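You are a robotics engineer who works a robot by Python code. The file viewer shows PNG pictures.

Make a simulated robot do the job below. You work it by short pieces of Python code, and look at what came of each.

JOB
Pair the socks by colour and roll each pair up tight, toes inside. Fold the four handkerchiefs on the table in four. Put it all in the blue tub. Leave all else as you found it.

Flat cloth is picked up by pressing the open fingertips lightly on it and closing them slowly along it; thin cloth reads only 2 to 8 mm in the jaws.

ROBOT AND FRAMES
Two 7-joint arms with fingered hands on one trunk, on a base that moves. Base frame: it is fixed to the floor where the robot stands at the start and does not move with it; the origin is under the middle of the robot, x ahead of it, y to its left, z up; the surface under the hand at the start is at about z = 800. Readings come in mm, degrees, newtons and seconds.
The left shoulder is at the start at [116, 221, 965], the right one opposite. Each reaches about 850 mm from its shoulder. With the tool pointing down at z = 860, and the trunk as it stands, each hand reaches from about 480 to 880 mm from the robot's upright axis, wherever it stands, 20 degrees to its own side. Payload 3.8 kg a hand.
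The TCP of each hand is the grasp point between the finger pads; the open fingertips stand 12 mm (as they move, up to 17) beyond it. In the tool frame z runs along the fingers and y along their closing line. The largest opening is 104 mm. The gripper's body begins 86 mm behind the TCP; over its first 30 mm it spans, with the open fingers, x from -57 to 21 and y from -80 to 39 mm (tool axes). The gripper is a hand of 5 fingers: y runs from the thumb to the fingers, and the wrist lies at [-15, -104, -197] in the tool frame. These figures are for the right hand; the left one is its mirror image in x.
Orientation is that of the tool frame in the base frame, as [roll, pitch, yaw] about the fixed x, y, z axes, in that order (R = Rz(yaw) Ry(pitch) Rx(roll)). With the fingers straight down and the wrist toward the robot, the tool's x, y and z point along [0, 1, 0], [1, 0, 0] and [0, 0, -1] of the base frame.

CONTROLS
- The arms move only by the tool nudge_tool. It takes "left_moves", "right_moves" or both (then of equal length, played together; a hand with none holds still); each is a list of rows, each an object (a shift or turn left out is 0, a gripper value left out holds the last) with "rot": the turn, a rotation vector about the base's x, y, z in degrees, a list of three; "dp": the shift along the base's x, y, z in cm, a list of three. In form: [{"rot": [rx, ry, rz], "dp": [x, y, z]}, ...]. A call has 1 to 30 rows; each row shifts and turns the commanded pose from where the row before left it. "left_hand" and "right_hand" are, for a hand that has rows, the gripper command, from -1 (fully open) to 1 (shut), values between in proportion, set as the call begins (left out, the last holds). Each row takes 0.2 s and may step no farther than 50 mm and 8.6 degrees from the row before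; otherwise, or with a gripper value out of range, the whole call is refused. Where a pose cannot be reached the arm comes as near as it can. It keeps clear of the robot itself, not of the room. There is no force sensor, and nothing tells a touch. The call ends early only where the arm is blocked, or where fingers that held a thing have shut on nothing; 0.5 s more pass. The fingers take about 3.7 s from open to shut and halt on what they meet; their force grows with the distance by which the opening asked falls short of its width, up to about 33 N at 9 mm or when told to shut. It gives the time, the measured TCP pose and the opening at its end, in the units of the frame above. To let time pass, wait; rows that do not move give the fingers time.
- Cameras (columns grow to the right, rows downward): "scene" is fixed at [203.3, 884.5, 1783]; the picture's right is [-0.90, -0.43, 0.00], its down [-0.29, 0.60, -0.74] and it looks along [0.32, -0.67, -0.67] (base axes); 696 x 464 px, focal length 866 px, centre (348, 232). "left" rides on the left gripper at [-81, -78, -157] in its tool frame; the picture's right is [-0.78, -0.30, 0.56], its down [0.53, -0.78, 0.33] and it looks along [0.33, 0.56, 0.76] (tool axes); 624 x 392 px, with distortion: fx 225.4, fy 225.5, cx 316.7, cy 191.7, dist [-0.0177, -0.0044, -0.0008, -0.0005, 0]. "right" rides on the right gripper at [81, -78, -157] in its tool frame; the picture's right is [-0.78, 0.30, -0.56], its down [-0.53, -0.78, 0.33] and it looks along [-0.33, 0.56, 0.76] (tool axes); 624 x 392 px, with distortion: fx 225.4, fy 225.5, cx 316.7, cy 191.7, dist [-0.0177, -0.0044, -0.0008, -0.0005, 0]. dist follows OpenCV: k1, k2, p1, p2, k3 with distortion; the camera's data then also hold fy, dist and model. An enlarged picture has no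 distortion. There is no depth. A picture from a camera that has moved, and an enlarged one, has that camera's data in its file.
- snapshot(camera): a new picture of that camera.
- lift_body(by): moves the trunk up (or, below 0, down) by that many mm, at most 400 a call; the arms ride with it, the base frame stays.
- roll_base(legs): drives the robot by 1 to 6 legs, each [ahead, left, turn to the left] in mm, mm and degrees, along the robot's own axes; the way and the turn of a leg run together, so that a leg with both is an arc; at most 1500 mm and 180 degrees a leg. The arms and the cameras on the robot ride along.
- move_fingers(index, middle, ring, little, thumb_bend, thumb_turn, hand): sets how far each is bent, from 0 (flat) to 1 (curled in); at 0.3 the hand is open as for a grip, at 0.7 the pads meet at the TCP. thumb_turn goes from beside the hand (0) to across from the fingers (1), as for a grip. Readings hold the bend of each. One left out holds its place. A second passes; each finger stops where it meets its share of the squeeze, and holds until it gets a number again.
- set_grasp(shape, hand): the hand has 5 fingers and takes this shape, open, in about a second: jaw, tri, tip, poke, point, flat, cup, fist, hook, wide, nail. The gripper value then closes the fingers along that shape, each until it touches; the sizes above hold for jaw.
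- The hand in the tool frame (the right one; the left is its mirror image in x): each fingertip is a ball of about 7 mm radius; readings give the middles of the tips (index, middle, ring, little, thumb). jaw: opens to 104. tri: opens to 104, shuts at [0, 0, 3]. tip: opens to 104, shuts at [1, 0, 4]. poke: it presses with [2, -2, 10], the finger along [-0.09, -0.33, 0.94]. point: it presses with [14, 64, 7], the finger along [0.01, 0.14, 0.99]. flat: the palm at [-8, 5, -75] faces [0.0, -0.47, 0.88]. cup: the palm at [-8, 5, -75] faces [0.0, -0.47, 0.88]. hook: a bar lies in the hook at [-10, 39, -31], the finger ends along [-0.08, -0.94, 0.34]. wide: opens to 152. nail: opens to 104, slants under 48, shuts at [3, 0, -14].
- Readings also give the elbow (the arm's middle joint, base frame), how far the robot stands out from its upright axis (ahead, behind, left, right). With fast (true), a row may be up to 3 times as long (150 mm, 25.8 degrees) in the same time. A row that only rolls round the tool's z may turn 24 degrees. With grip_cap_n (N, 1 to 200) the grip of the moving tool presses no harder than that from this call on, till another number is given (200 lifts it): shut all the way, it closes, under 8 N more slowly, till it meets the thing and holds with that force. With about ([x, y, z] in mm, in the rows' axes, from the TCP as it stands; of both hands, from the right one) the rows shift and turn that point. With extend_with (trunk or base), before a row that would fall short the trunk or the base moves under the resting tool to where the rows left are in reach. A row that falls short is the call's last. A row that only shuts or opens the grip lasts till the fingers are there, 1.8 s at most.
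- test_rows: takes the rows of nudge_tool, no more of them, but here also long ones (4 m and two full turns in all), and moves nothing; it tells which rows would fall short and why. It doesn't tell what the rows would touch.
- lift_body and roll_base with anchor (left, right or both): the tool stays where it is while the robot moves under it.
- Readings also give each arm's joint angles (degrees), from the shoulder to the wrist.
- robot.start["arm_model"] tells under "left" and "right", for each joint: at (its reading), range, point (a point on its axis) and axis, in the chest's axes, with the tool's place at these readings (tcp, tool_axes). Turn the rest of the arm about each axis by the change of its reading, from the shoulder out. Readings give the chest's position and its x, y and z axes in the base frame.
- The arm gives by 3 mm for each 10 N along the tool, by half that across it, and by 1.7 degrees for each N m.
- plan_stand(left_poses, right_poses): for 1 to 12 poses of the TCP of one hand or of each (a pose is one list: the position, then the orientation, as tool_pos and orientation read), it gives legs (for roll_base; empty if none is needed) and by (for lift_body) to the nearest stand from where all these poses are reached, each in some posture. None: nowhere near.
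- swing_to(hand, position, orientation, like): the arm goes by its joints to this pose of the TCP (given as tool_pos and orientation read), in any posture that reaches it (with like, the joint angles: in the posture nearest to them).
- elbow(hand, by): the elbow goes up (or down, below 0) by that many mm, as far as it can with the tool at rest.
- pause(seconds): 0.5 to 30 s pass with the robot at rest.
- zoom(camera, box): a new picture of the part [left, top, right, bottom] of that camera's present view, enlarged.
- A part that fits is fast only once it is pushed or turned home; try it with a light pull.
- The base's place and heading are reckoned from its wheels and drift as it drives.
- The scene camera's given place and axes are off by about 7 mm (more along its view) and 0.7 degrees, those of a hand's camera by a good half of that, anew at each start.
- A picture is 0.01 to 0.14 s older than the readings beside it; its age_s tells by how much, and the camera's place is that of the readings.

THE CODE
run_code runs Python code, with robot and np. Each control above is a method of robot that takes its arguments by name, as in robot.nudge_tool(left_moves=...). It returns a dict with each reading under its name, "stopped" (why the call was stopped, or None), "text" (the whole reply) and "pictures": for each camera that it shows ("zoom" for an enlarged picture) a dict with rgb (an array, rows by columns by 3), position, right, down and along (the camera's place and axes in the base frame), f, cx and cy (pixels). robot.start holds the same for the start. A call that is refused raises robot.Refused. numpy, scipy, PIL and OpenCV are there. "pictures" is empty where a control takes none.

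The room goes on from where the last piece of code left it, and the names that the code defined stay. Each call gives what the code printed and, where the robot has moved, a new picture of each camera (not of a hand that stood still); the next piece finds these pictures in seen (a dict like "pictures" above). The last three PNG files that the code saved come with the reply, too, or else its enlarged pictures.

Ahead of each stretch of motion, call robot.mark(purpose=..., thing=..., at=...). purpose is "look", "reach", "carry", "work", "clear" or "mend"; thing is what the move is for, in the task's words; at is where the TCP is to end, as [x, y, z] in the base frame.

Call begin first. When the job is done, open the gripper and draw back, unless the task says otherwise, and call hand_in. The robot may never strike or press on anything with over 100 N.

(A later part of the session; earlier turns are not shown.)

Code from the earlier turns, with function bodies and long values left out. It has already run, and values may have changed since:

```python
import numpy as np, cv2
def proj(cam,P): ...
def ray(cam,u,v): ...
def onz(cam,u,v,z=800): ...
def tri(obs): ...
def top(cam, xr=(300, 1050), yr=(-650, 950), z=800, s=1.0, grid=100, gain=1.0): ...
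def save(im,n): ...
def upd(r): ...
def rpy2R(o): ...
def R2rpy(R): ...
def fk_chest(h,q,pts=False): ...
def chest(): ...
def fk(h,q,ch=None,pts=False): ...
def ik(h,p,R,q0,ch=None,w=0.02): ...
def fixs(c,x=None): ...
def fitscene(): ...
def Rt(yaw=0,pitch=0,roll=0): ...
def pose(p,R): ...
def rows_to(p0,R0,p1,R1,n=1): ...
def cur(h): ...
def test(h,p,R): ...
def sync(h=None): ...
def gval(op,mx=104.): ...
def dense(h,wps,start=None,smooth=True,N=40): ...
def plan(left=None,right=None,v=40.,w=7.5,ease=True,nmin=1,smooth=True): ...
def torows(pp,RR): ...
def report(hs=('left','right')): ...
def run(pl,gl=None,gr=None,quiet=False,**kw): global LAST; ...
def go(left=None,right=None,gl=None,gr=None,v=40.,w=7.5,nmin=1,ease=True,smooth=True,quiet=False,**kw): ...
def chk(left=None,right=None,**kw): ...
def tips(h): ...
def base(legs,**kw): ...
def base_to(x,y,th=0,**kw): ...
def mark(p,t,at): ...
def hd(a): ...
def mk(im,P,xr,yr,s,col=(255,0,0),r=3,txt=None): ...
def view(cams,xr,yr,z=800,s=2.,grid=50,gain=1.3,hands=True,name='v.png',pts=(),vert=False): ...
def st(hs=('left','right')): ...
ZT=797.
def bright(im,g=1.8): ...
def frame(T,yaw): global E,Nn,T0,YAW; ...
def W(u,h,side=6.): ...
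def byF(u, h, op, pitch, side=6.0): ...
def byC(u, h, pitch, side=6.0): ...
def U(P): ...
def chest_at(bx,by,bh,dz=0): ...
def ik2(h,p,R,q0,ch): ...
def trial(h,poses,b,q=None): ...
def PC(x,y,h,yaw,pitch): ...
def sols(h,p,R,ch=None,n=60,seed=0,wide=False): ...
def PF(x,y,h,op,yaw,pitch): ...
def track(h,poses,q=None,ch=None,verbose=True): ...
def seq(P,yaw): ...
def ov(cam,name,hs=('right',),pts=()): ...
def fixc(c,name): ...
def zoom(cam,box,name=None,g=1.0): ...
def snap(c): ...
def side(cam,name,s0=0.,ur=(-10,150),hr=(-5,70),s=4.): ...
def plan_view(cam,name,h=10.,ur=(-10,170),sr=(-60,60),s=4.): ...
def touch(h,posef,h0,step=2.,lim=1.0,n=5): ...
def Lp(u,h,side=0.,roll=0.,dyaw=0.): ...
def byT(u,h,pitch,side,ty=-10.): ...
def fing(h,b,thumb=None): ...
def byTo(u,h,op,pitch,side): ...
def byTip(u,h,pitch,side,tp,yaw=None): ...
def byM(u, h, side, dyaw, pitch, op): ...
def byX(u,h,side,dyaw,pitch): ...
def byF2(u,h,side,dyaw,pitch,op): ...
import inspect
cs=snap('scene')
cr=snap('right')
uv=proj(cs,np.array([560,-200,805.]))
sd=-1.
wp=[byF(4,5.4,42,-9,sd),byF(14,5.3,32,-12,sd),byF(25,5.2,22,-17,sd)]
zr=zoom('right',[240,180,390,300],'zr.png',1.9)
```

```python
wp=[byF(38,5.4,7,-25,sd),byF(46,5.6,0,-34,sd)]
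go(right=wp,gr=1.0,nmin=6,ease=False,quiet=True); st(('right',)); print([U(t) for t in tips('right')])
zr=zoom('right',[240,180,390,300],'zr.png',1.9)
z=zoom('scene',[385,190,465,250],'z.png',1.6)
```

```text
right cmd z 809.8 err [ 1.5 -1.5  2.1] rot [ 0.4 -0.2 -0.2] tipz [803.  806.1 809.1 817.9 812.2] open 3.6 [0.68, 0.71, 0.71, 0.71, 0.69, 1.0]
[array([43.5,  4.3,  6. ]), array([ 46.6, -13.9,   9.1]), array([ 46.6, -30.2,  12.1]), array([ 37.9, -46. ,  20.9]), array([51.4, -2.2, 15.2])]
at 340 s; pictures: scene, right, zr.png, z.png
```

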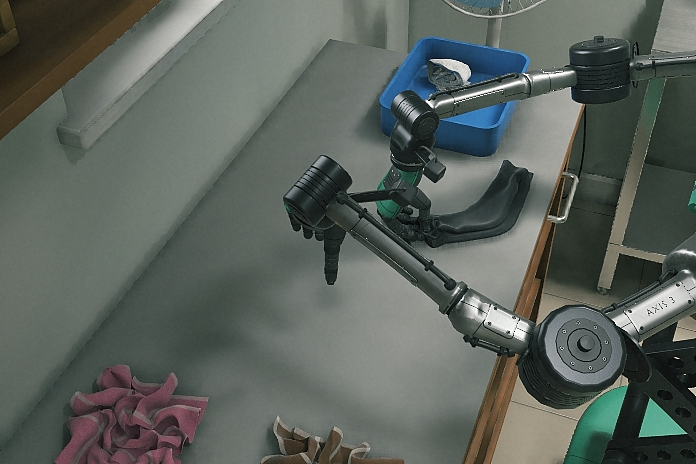

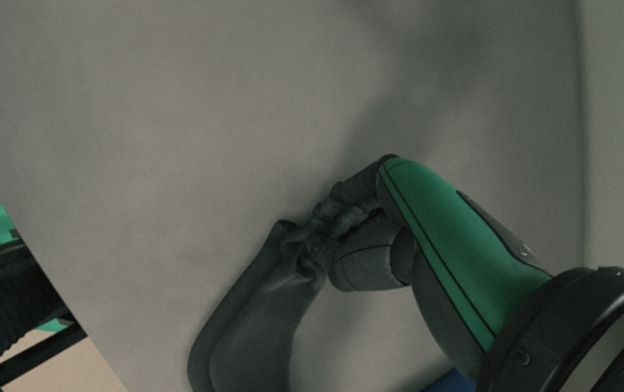

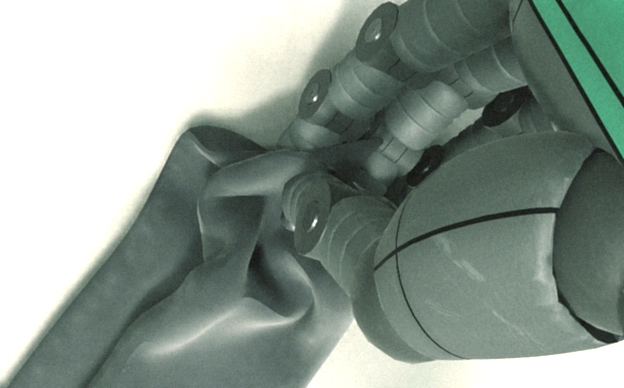

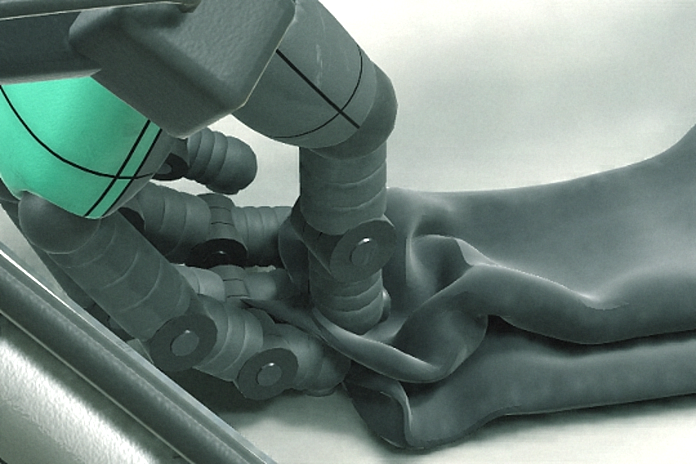

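```python
mark('work','black socks: first fold of the toes',W(100,25,-1))
go(right=[byC(50,24,-26,sd),byC(60,38,-5,sd)],v=14,w=6,quiet=True); st(('right',)); print([U(t) for t in tips('right')])
zr=zoom('right',[220,180,390,320],'zr.png',1.9)
z=zoom('scene',[385,180,475,250],'z.png',1.6)
```

```text
right cmd z 839.0 err [-0.4 -1.5 -1. ] rot [ 0.3 -0.1  0.1] tipz [832.  836.1 837.5 849.6 838.3] open 0.0 [0.65, 0.71, 0.72, 0.72, 0.74, 1.0]
[array([50.6,  4.7, 35. ]), array([ 57.4, -14. ,  39.1]), array([ 61. , -29. ,  40.5]), array([ 57.4, -44.1,  52.6]), array([61.3, -1.9, 41.3])]
at 342 s; pictures: scene, right, zr.png, z.png
```

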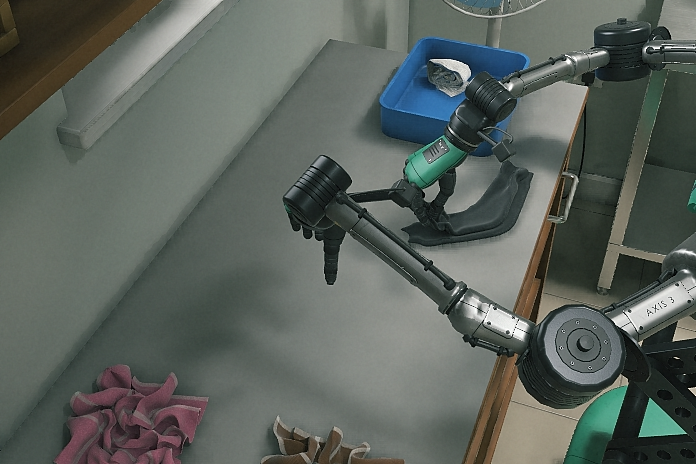

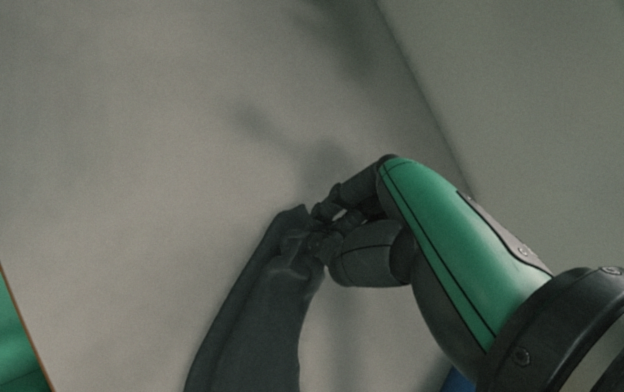

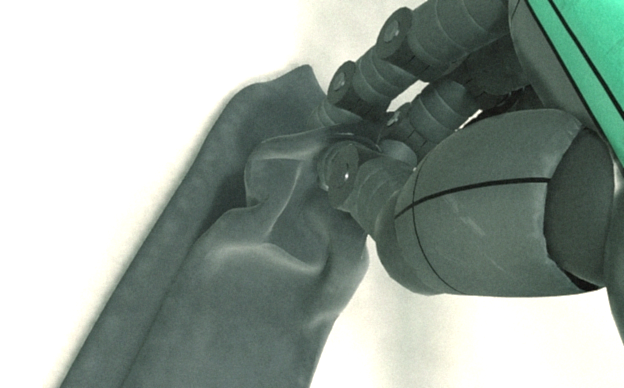

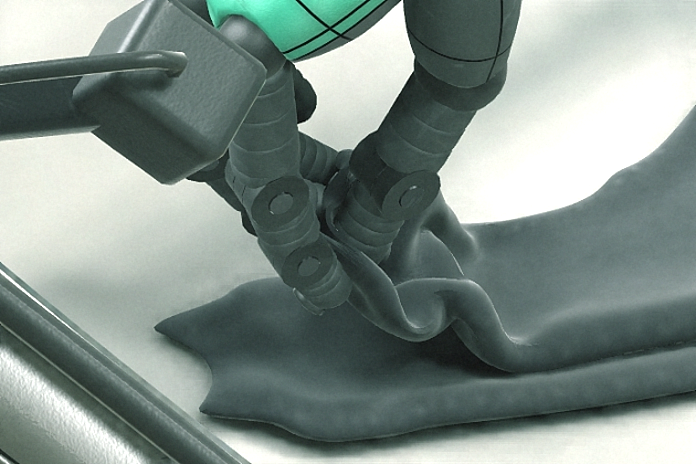

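```python
import linecache
ks=sorted([k for k in linecache.cache if k.startswith('code')],key=lambda k:int(k[4:]))
print(len(ks),ks[-3:])
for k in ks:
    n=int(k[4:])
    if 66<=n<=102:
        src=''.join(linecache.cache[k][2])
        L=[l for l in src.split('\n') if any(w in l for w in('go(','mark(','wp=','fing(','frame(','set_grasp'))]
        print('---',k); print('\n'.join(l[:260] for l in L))
```

```text
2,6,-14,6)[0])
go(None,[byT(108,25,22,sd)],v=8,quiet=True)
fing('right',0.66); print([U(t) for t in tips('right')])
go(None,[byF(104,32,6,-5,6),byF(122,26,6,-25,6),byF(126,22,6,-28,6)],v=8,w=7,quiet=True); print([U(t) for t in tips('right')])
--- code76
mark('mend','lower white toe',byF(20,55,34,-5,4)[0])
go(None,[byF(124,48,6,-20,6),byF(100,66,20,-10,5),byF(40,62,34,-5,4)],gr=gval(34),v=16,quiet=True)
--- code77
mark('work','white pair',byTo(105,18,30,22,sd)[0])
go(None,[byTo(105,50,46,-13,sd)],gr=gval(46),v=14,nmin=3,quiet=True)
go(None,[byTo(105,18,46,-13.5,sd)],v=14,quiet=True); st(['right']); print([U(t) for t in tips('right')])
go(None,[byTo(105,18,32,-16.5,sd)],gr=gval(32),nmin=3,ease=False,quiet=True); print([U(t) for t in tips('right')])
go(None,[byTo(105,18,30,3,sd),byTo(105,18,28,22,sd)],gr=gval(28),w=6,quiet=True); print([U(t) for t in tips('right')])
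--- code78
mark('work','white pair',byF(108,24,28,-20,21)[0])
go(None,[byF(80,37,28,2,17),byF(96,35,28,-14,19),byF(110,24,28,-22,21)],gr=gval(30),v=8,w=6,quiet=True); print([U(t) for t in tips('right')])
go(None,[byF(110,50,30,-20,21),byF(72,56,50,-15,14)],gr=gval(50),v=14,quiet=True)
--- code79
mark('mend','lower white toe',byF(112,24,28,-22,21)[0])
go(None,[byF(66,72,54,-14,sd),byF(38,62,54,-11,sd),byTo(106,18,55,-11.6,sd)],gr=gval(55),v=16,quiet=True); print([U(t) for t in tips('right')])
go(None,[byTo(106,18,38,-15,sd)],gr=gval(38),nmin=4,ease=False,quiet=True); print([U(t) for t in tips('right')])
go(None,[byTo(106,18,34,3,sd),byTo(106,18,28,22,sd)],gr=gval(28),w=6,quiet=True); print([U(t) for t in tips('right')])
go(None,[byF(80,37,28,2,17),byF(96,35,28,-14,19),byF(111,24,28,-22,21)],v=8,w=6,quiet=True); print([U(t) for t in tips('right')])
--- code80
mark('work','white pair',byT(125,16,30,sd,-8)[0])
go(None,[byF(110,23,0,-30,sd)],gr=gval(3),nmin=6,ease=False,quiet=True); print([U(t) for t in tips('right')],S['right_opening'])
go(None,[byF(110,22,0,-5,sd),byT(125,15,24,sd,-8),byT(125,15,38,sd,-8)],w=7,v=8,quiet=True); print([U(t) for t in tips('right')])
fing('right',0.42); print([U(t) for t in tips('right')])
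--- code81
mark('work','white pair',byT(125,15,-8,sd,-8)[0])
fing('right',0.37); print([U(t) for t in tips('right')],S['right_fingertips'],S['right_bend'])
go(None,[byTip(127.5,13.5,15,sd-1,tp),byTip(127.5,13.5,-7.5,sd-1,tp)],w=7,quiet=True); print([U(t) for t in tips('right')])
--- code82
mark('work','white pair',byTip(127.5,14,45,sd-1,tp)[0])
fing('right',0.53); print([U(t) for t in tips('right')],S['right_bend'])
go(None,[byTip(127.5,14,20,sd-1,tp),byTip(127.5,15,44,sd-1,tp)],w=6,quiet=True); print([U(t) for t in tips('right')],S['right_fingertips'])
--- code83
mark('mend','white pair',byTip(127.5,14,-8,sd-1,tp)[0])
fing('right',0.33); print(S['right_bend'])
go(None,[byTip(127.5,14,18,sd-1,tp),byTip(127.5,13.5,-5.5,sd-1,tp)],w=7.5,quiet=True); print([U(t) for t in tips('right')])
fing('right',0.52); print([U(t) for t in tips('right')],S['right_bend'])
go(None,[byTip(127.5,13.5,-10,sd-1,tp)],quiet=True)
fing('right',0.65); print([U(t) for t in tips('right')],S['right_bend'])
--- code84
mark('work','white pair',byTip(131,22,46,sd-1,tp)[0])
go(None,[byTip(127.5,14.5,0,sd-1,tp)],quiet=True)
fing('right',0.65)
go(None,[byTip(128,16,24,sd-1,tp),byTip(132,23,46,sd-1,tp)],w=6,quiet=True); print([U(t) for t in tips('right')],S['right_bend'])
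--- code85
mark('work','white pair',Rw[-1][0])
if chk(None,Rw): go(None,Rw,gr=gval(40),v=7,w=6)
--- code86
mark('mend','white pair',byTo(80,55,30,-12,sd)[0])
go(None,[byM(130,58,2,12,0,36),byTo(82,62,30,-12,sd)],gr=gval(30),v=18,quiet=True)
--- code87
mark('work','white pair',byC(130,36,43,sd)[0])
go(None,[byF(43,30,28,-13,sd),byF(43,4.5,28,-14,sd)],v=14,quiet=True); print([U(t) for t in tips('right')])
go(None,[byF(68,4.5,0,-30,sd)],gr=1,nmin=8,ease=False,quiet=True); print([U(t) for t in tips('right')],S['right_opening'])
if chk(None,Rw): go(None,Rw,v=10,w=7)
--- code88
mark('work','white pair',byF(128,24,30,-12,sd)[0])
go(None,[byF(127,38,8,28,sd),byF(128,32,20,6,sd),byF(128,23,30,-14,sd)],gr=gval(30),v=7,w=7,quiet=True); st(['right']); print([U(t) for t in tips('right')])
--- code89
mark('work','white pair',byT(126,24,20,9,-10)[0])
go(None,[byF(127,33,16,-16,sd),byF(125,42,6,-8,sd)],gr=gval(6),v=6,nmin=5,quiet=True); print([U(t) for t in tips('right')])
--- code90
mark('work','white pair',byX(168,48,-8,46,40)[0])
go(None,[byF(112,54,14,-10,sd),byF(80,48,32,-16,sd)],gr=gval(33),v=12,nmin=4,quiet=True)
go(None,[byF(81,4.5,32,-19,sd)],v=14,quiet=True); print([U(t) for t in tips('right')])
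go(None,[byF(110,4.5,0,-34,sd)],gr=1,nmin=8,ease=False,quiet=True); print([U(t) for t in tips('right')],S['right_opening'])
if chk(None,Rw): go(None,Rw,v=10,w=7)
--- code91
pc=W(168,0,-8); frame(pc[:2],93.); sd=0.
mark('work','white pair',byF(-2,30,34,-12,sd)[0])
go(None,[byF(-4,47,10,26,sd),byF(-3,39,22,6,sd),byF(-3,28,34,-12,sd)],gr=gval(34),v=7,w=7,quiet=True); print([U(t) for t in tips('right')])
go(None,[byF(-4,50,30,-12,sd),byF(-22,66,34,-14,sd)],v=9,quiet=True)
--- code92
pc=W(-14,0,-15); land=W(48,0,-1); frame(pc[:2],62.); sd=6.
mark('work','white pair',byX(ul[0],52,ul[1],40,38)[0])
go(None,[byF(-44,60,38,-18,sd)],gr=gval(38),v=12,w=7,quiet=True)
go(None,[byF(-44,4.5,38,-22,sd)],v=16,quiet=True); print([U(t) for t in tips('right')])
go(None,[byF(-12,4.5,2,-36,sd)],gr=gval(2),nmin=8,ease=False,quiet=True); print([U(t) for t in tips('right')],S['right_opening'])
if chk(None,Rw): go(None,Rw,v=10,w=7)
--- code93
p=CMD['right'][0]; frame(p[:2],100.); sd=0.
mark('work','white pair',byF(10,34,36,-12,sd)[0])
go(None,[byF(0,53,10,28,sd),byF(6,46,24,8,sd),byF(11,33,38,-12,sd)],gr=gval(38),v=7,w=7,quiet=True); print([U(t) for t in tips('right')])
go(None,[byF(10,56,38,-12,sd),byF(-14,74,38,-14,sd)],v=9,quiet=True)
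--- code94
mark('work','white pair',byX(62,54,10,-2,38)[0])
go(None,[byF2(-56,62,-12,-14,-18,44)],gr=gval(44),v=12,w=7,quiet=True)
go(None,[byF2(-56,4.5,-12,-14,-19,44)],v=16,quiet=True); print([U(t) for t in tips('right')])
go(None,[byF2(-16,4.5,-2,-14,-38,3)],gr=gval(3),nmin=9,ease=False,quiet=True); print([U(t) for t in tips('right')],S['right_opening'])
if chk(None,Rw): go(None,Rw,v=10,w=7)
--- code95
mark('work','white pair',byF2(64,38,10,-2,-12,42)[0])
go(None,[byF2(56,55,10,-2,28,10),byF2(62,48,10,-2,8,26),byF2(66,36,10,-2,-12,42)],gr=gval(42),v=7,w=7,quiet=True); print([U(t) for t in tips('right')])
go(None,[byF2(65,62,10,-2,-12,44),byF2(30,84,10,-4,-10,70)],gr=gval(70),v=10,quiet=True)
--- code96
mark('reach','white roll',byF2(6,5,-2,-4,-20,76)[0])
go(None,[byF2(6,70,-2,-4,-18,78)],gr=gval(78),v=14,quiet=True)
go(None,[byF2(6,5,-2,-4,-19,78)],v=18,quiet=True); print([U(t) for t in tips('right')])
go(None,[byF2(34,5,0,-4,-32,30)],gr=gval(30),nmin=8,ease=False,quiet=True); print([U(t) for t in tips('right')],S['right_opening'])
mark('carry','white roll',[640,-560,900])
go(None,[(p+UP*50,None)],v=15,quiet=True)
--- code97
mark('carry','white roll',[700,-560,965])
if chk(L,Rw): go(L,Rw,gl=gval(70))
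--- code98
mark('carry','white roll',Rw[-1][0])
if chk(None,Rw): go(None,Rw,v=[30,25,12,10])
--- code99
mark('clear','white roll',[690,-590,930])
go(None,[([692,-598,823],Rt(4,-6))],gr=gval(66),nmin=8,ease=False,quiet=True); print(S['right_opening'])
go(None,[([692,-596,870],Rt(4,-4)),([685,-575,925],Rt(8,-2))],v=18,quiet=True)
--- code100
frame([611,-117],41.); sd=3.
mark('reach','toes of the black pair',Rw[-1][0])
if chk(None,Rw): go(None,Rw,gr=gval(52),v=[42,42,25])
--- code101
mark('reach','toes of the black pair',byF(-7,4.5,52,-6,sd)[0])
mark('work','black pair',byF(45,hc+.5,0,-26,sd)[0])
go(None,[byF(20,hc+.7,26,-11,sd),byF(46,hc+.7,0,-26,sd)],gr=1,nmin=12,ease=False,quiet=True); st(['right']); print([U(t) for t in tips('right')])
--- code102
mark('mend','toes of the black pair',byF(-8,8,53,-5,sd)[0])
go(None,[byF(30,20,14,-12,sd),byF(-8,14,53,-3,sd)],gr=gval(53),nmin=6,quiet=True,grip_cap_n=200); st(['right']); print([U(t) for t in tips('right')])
at 342 s; pictures: none, as the robot has not moved
```

```python
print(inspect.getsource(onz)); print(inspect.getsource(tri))
print('right cam +s tip',U(onz(zr,(308,65),ZT+6)),'corner',U(onz(zr,(245,88),ZT+6)))
for p in [(200,410),(155,329),(211,368),(300,438),(250,283)]: print(p,U(onz(z,p,ZT+6)))
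print('tri',U(tri([zr,z],[(308,65),(200,410)])[0]) if False else '')
print('tips in scene zoom',[np.round(proj(z,t)) for t in tips('right')])
```

```text
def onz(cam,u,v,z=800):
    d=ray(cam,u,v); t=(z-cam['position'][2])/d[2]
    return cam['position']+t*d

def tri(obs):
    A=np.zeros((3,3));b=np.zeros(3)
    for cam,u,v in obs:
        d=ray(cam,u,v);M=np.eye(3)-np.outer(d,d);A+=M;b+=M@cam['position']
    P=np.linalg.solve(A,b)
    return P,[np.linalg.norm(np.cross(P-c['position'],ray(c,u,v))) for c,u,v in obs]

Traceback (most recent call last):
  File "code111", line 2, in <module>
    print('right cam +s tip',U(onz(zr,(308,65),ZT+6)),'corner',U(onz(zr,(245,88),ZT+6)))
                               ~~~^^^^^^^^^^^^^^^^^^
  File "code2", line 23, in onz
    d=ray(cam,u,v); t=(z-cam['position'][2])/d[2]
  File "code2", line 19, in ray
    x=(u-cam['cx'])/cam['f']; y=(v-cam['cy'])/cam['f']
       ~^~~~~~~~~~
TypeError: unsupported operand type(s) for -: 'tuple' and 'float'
at 342 s; pictures: none, as the robot has not moved
```

```python
print('right cam +s tip',U(onz(zr,308,65,ZT+6)),'corner',U(onz(zr,245,88,ZT+6)))
for p in [(200,410),(155,329),(211,368),(300,438),(250,283)]: print(p,U(onz(z,*p,ZT+6)))
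print('tips in scene zoom',[np.round(proj(z,t)) for t in tips('right')])
```

```text
right cam +s tip [21.1  8.8  6. ] corner [42.1 26.8  6. ]
(200, 410) [12.2 11.4  6. ]
(155, 329) [ 10.5 -20.7   6. ]
(211, 368) [19.7 -2.8  6. ]
(300, 438) [33.  27.9  6. ]
(250, 283) [ 39.5 -31.1   6. ]
tips in scene zoom [array([342., 279.]), array([344., 215.]), array([339., 171.]), array([309., 100.]), array([376., 236.])]
at 342 s; pictures: none, as the robot has not moved
```

```python
sd=-3.
mark('mend','toes of the black pair',byF(4,24,38,-9,sd)[0])
go(right=[byC(50,33,-12,sd+2),byC(42,24,-14,sd+2)],v=9,quiet=True)
go(right=[byF(20,23,18,-16,sd+1),byF(3,24,39,-10,sd)],gr=gval(41),nmin=7,ease=False,quiet=True); st(('right',)); print([U(t) for t in tips('right')])
zr=zoom('right',[220,180,390,320],'zr.png',1.9)
z=zoom('scene',[385,180,475,250],'z.png',1.6)
plan_view({**zr,'rgb':bright(zr['rgb'],1.9)},'pv.png',h=6,ur=(-30,110),sr=(-50,50),s=5);
```

```text
right cmd z 829.5 err [-0.6 -2.5 -0.9] rot [-0.1  0.2  0.1] tipz [819.6 819.3 822.6 835.5 830.9] open 40.4 [0.54, 0.54, 0.54, 0.54, 0.54, 1.0]
[array([ 3. ,  0.5, 22.6]), array([  4.4, -16. ,  22.3]), array([  3.2, -33. ,  25.6]), array([ -1.1, -46.2,  38.5]), array([59.7, -5.3, 33.9])]
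at 346 s; pictures: scene, right, zr.png, z.png, pv.png
```

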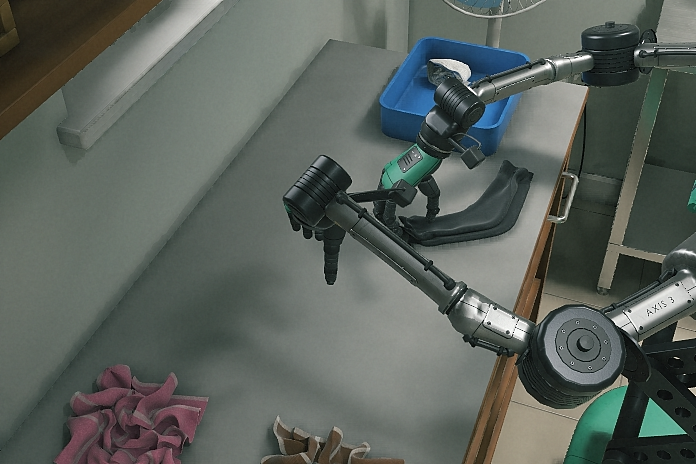

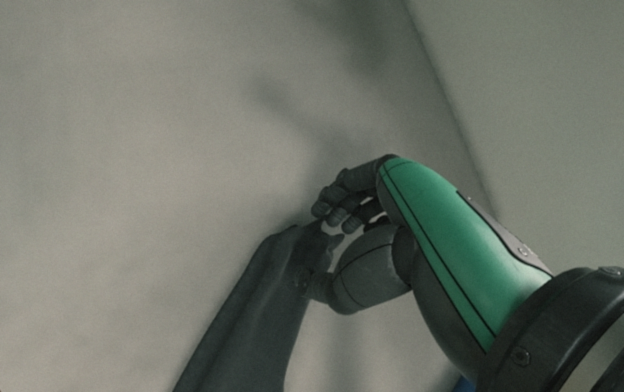

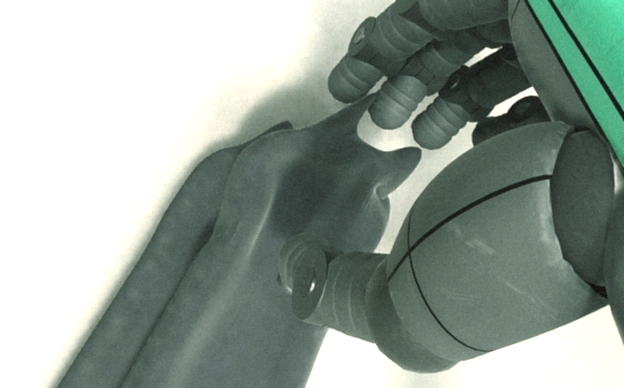

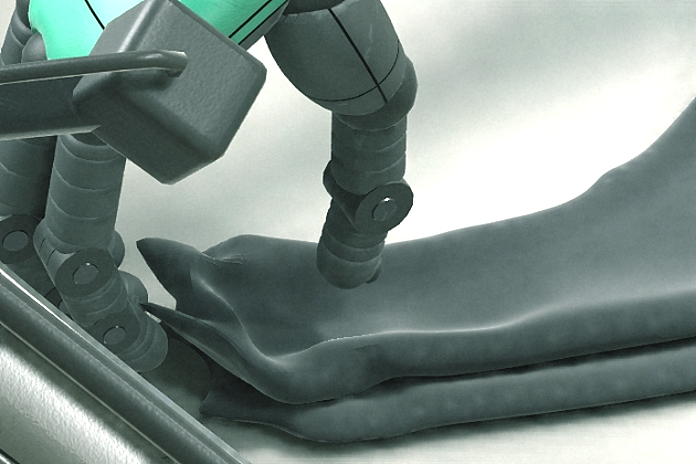

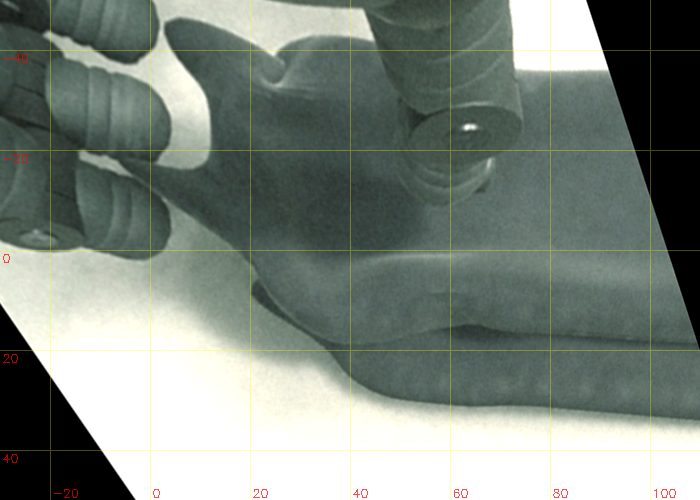

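```python
mark('work','toes of the black pair',byF(4,5.5,40,-3,sd)[0])
go(right=[byF(4,6.0,40,-3,sd)],v=7,quiet=True); st(('right',)); print([U(t) for t in tips('right')])
zr=zoom('right',[220,180,390,320],'zr.png',1.9)
z=zoom('scene',[385,180,475,250],'z.png',1.6)
```

```text
right cmd z 808.4 err [-0.7 -2.  -0.1] rot [0.4 0.  0.2] tipz [802.9 802.4 805.8 819.  806.8] open 40.6 [0.54, 0.54, 0.54, 0.54, 0.55, 1.0]
[array([4.1, 1. , 5.9]), array([  5.4, -15.5,   5.4]), array([  4.6, -32.5,   8.8]), array([  2. , -45.8,  22. ]), array([61.7, -4.9,  9.8])]
at 347 s; pictures: scene, right, zr.png, z.png
```

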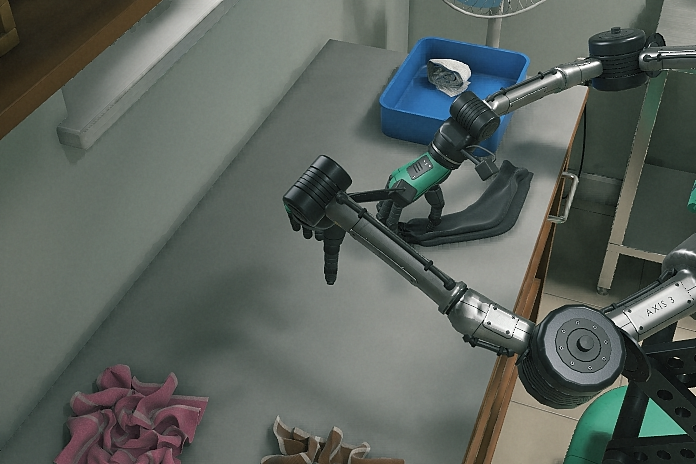

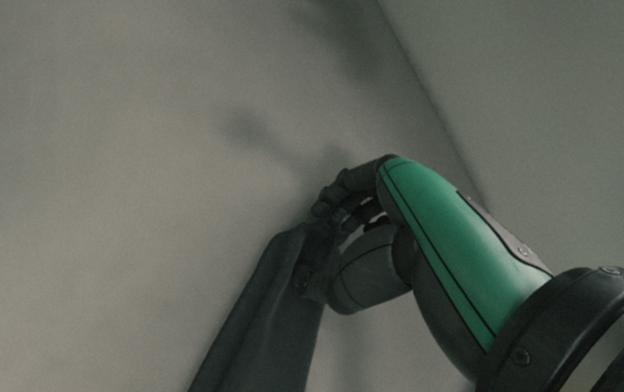

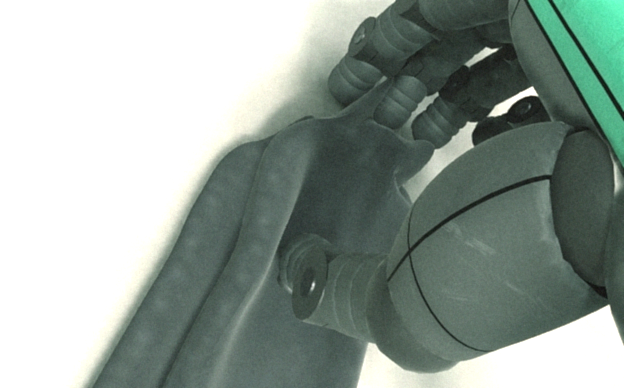

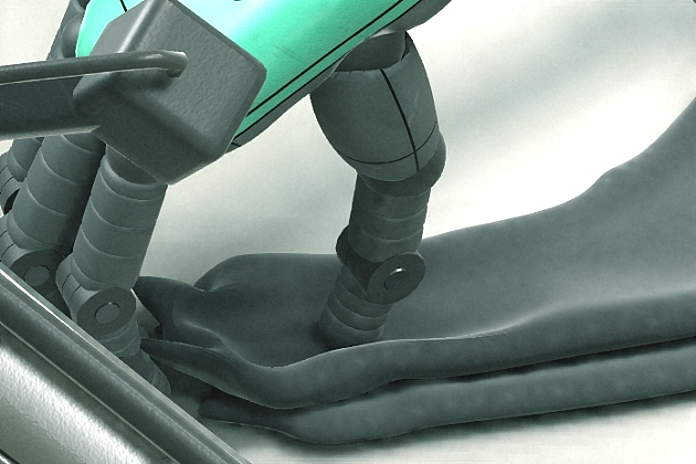

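```python
wp=[byF(14,5.4,30,-3,sd),byF(25,5.3,19,-4,sd),byF(36,5.3,8,-6,sd),byF(44,5.3,0,-10,sd),byF(44.1,5.3,0,-11,sd)]
go(right=wp,gr=1.0,nmin=8,ease=False,quiet=True); st(('right',)); print([U(t) for t in tips('right')])
zr=zoom('right',[220,180,390,320],'zr.png',1.9)
z=zoom('scene',[385,180,475,250],'z.png',1.6)
```

```text
right cmd z 807.6 err [ 0.7 -2.   0.9] rot [ 0.2 -0.2 -0.1] tipz [803.5 803.  808.5 819.9 806.6] open 0.0 [0.7, 0.7, 0.71, 0.71, 0.7, 1.0]
[array([47.7,  2. ,  6.5]), array([ 48. , -15.9,   6. ]), array([ 51.3, -32.5,  11.5]), array([ 45.8, -48.1,  22.9]), array([62.7, -4.2,  9.6])]
at 350 s; pictures: scene, right, zr.png, z.png
```

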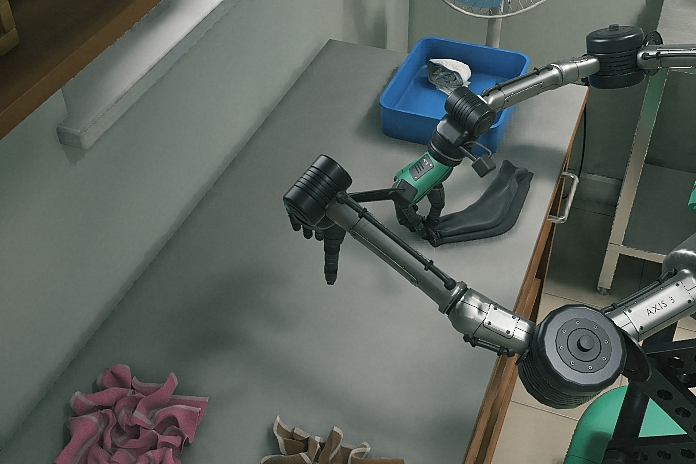

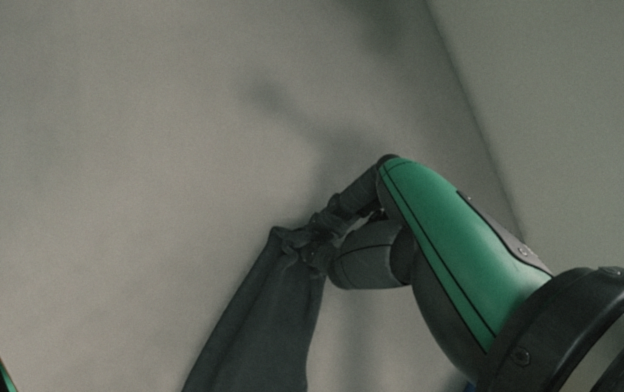

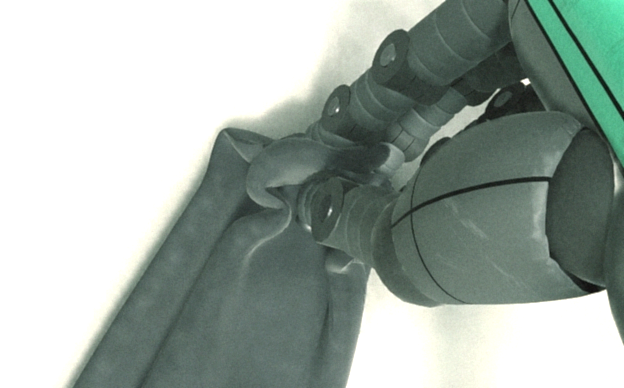

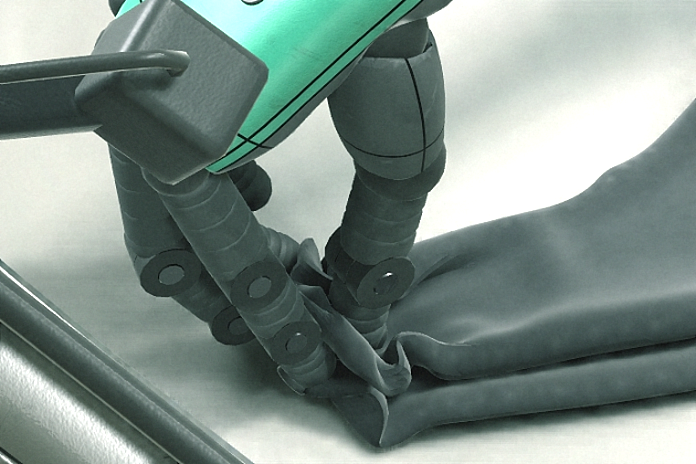

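```python
mark('work','black socks: first fold of the toes',W(120,30,-3))
go(right=[byC(57,22,-4,sd),byC(66,36,12,sd)],v=10,w=6,quiet=True); st(('right',)); print([U(t) for t in tips('right')])
zr=zoom('right',[220,180,390,320],'zr.png',1.9)
z=zoom('scene',[385,180,475,250],'z.png',1.6)
```

```text
right cmd z 836.9 err [ 0.1 -2.2 -1.1] rot [ 0.2  0.2 -0. ] tipz [832.1 831.  835.5 847.5 830. ] open 0.0 [0.68, 0.71, 0.71, 0.72, 0.7, 1.0]
[array([62.8,  1.7, 35.1]), array([ 65.5, -16.5,  34. ]), array([ 68.5, -32.2,  38.5]), array([ 69.1, -48.2,  50.5]), array([76.1, -3.1, 33. ])]
at 351 s; pictures: scene, right, zr.png, z.png
```

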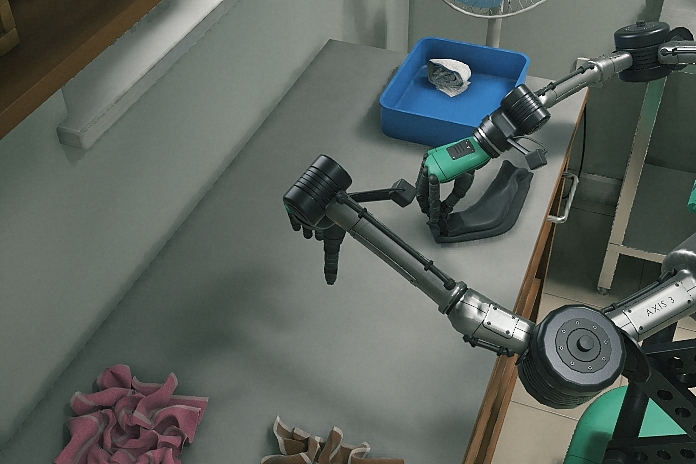

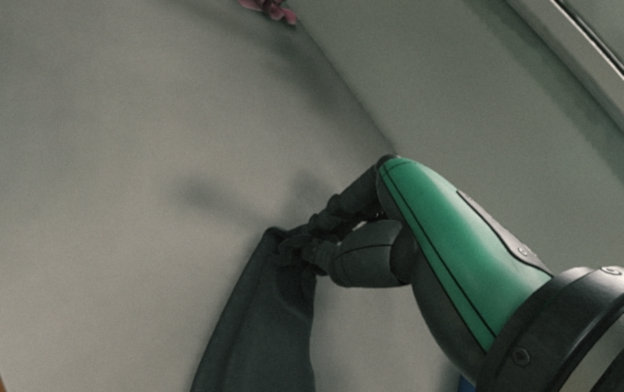

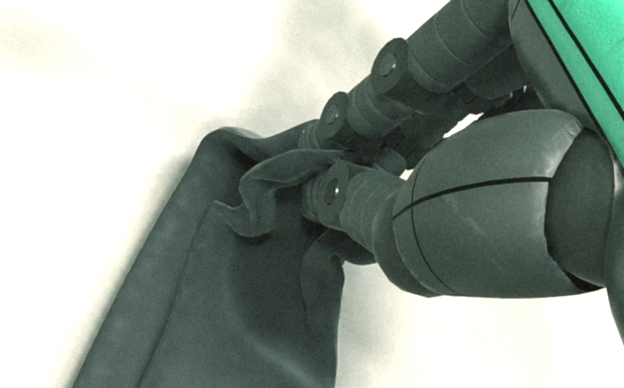

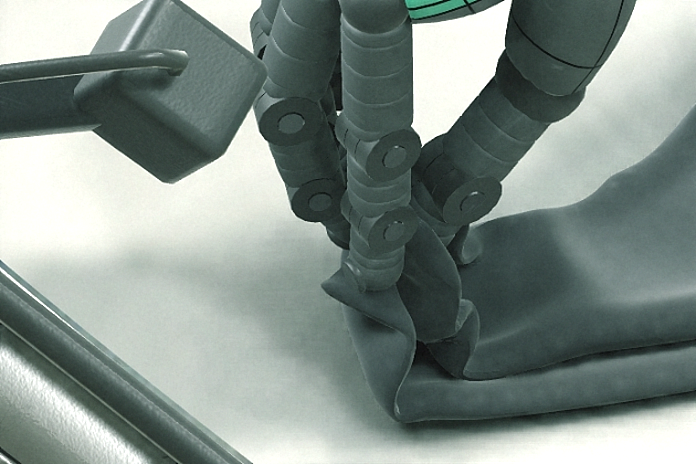

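```python
Rw=[byC(86,45,28,sd+1),byC(105,43,38,sd+2),byC(120,36,43,sd+2)]
if chk(None,Rw): go(right=Rw,v=11,w=7,quiet=True)
st(('right',)); print([U(t) for t in tips('right')])
zr=zoom('right',[210,180,380,320],'zr.png',1.9)
z=zoom('scene',[405,180,495,250],'z.png',1.6)
plan_view({**zr,'rgb':bright(zr['rgb'],1.9)},'pv.png',h=15,ur=(40,180),sr=(-50,50),s=5);
```

```text
6 rows: every row is in reach
right fingertips at the last pose, as now bent (base frame): [[519.0, -191.0, 834.0], [531.0, -206.0, 833.0], [538.0, -221.0, 834.0], [542.0, -238.0, 844.0], [516.0, -202.0, 827.0]]
right cmd z 835.9 err [-0.7 -2.4 -1.5] rot [-0.1  0.3  0.2] tipz [833.9 831.2 834.1 844.2 826.5] open 0.0 [0.68, 0.7, 0.71, 0.72, 0.7, 1.0]
[array([118.3,   4.1,  36.9]), array([119. , -14.8,  34.2]), array([124.9, -29.9,  37.1]), array([131.6, -45.8,  47.2]), array([128.4,  -2.4,  29.5])]
at 354 s; pictures: scene, right, zr.png, z.png, pv.png
```

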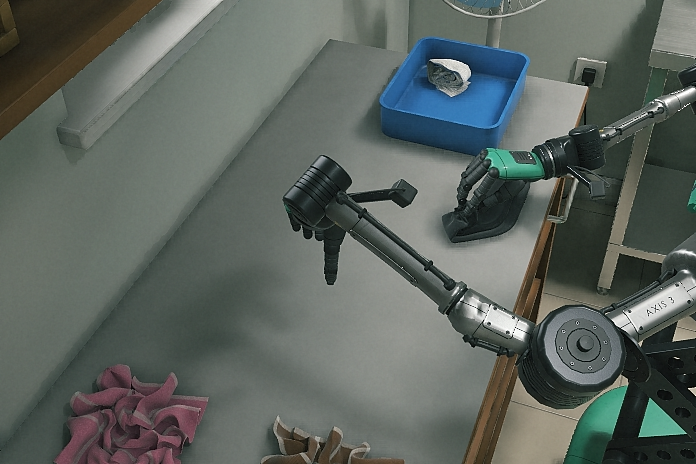

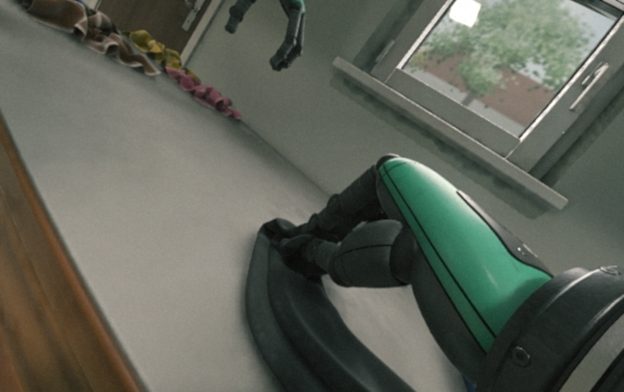

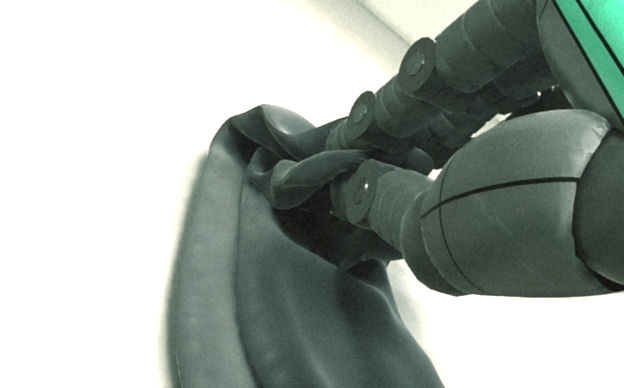

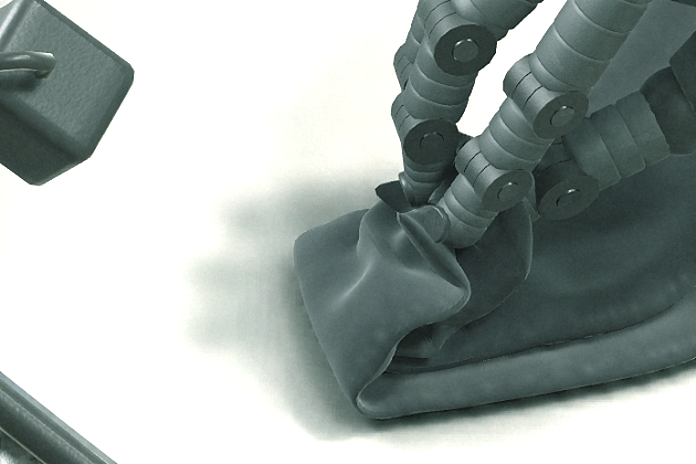

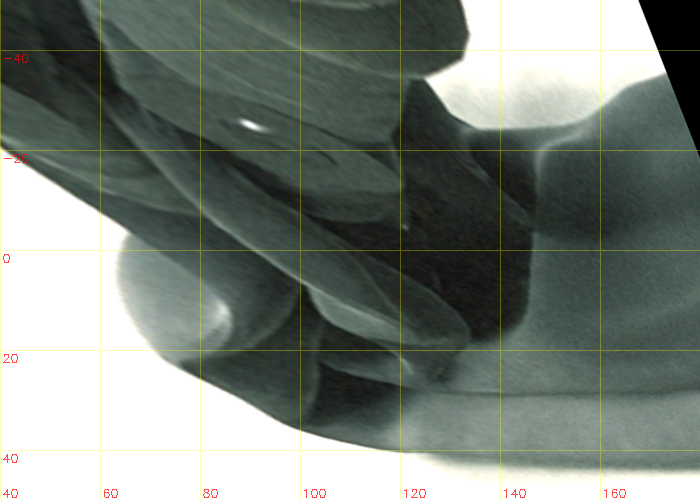

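```python
for p,h in [((360,408),6),((295,240),12),((320,330),10),((378,188),40),((400,213),40),((465,295),32),((531,245),30)]: print(p,U(onz(z,*p,ZT+h))+[9,0,0])
print('tips in scene zoom',[np.round(proj(z,t)) for t in tips('right')])
z2=zoom('scene',[430,160,540,250],'z2.png',1.6)
```

```text
(360, 408) [92.2 30.4  6. ]
(295, 240) [ 95.5 -28.3  12. ]
(320, 330) [90.7  4.2 10. ]
(378, 188) [109.9 -11.7  40. ]
(400, 213) [111.8  -1.1  40. ]
(465, 295) [120.3  24.2  32. ]
(531, 245) [144.2   8.8  30. ]
tips in scene zoom [array([464., 224.]), array([439., 185.]), array([441., 136.]), array([446.,  63.]), array([490., 223.])]
at 354 s; pictures: z2.png
```

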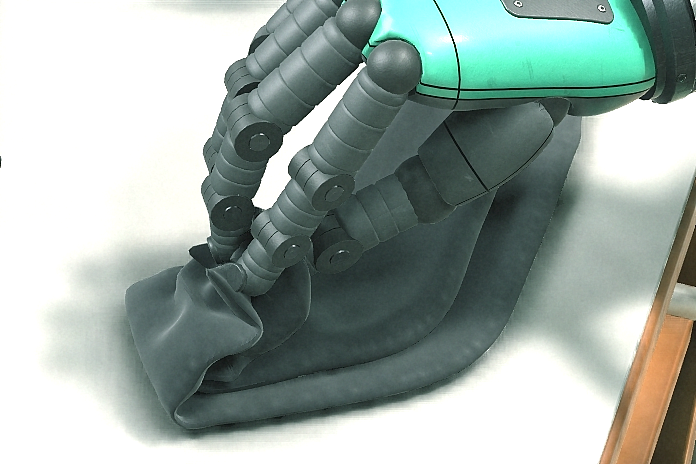

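```python
sd=-1.
mark('work','black pair: press the first fold',byF(113,20,42,-16,sd)[0])
go(right=[byF(118,31,0,28,sd),byF(117,26,0,10,sd)],v=8,w=7,quiet=True)
go(right=[byF(115,22,14,-10,sd),byF(114,21,28,-15,sd),byF(113,20,42,-16,sd)],gr=gval(43),nmin=7,ease=False,quiet=True)
st(('right',)); print([U(t) for t in tips('right')])
zr=zoom('right',[220,180,390,320],'zr.png',1.9)
z=zoom('scene',[415,180,505,250],'z.png',1.6)
plan_view({**zr,'rgb':bright(zr['rgb'],1.9)},'pv.png',h=22,ur=(60,200),sr=(-50,50),s=5);
```

```text
right cmd z 828.6 err [-0.2 -2.3 -1. ] rot [ 0.3  0.1 -0.2] tipz [816.6 816.5 819.3 830.  832.7] open 44.3 [0.53, 0.53, 0.53, 0.54, 0.53, 1.0]
[array([113.2,   3.5,  19.6]), array([113.3, -13.6,  19.5]), array([112.5, -30.3,  22.3]), array([107.6, -45.4,  33. ]), array([169.3,  -2.1,  35.7])]
at 357 s; pictures: scene, right, zr.png, z.png, pv.png
```

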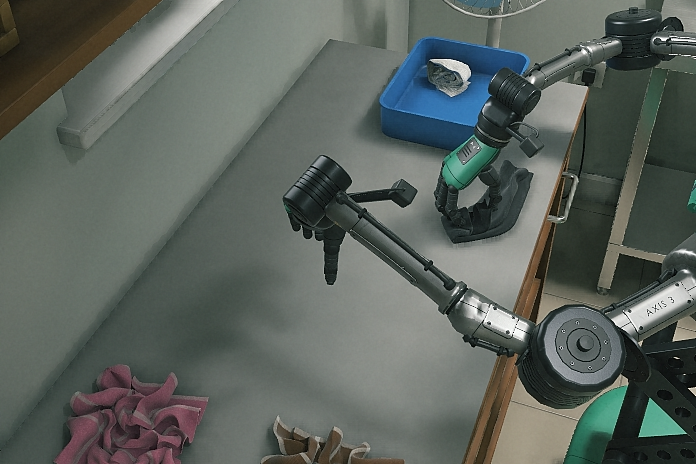

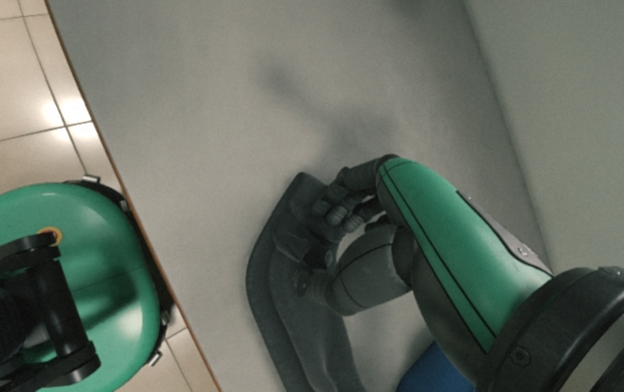

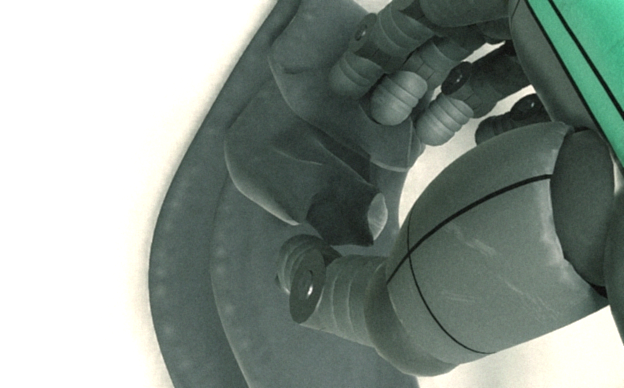

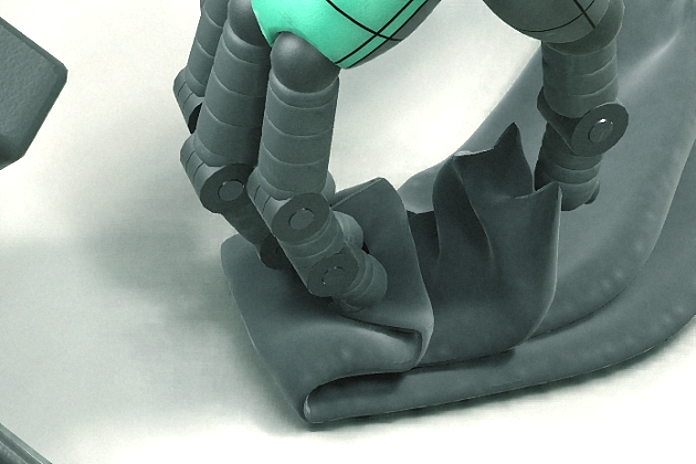

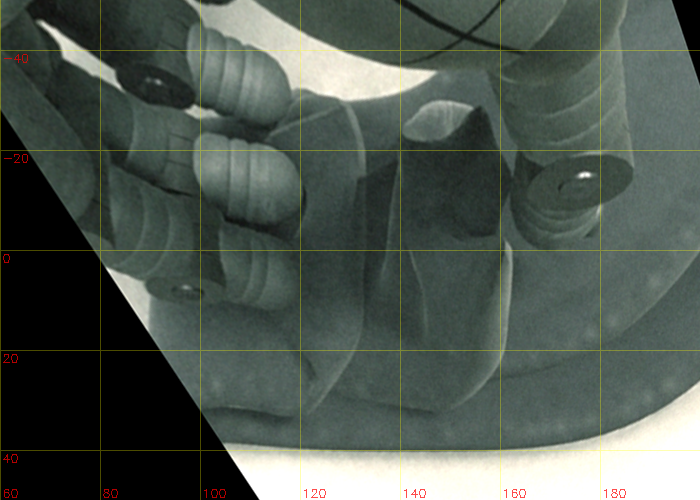

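```python
go(right=[byF(114,33,43,-20,sd)],v=4,quiet=True)
st(('right',)); print([U(t) for t in tips('right')])
zr=zoom('right',[220,160,390,300],'zr.png',1.9)
z=zoom('scene',[415,180,505,250],'z.png',1.6)
```

```text
right cmd z 843.5 err [ 0.1 -1.4 -0.6] rot [ 0.3 -0.  -0.1] tipz [830.  830.  832.7 843.2 849.9] open 44.3 [0.53, 0.53, 0.53, 0.54, 0.53, 1.0]
[array([113.9,   4. ,  33. ]), array([113.9, -13.1,  33. ]), array([112.9, -29.8,  35.7]), array([107.3, -44.8,  46.2]), array([168.7,  -1.7,  52.9])]
at 359 s; pictures: scene, right, zr.png, z.png
```

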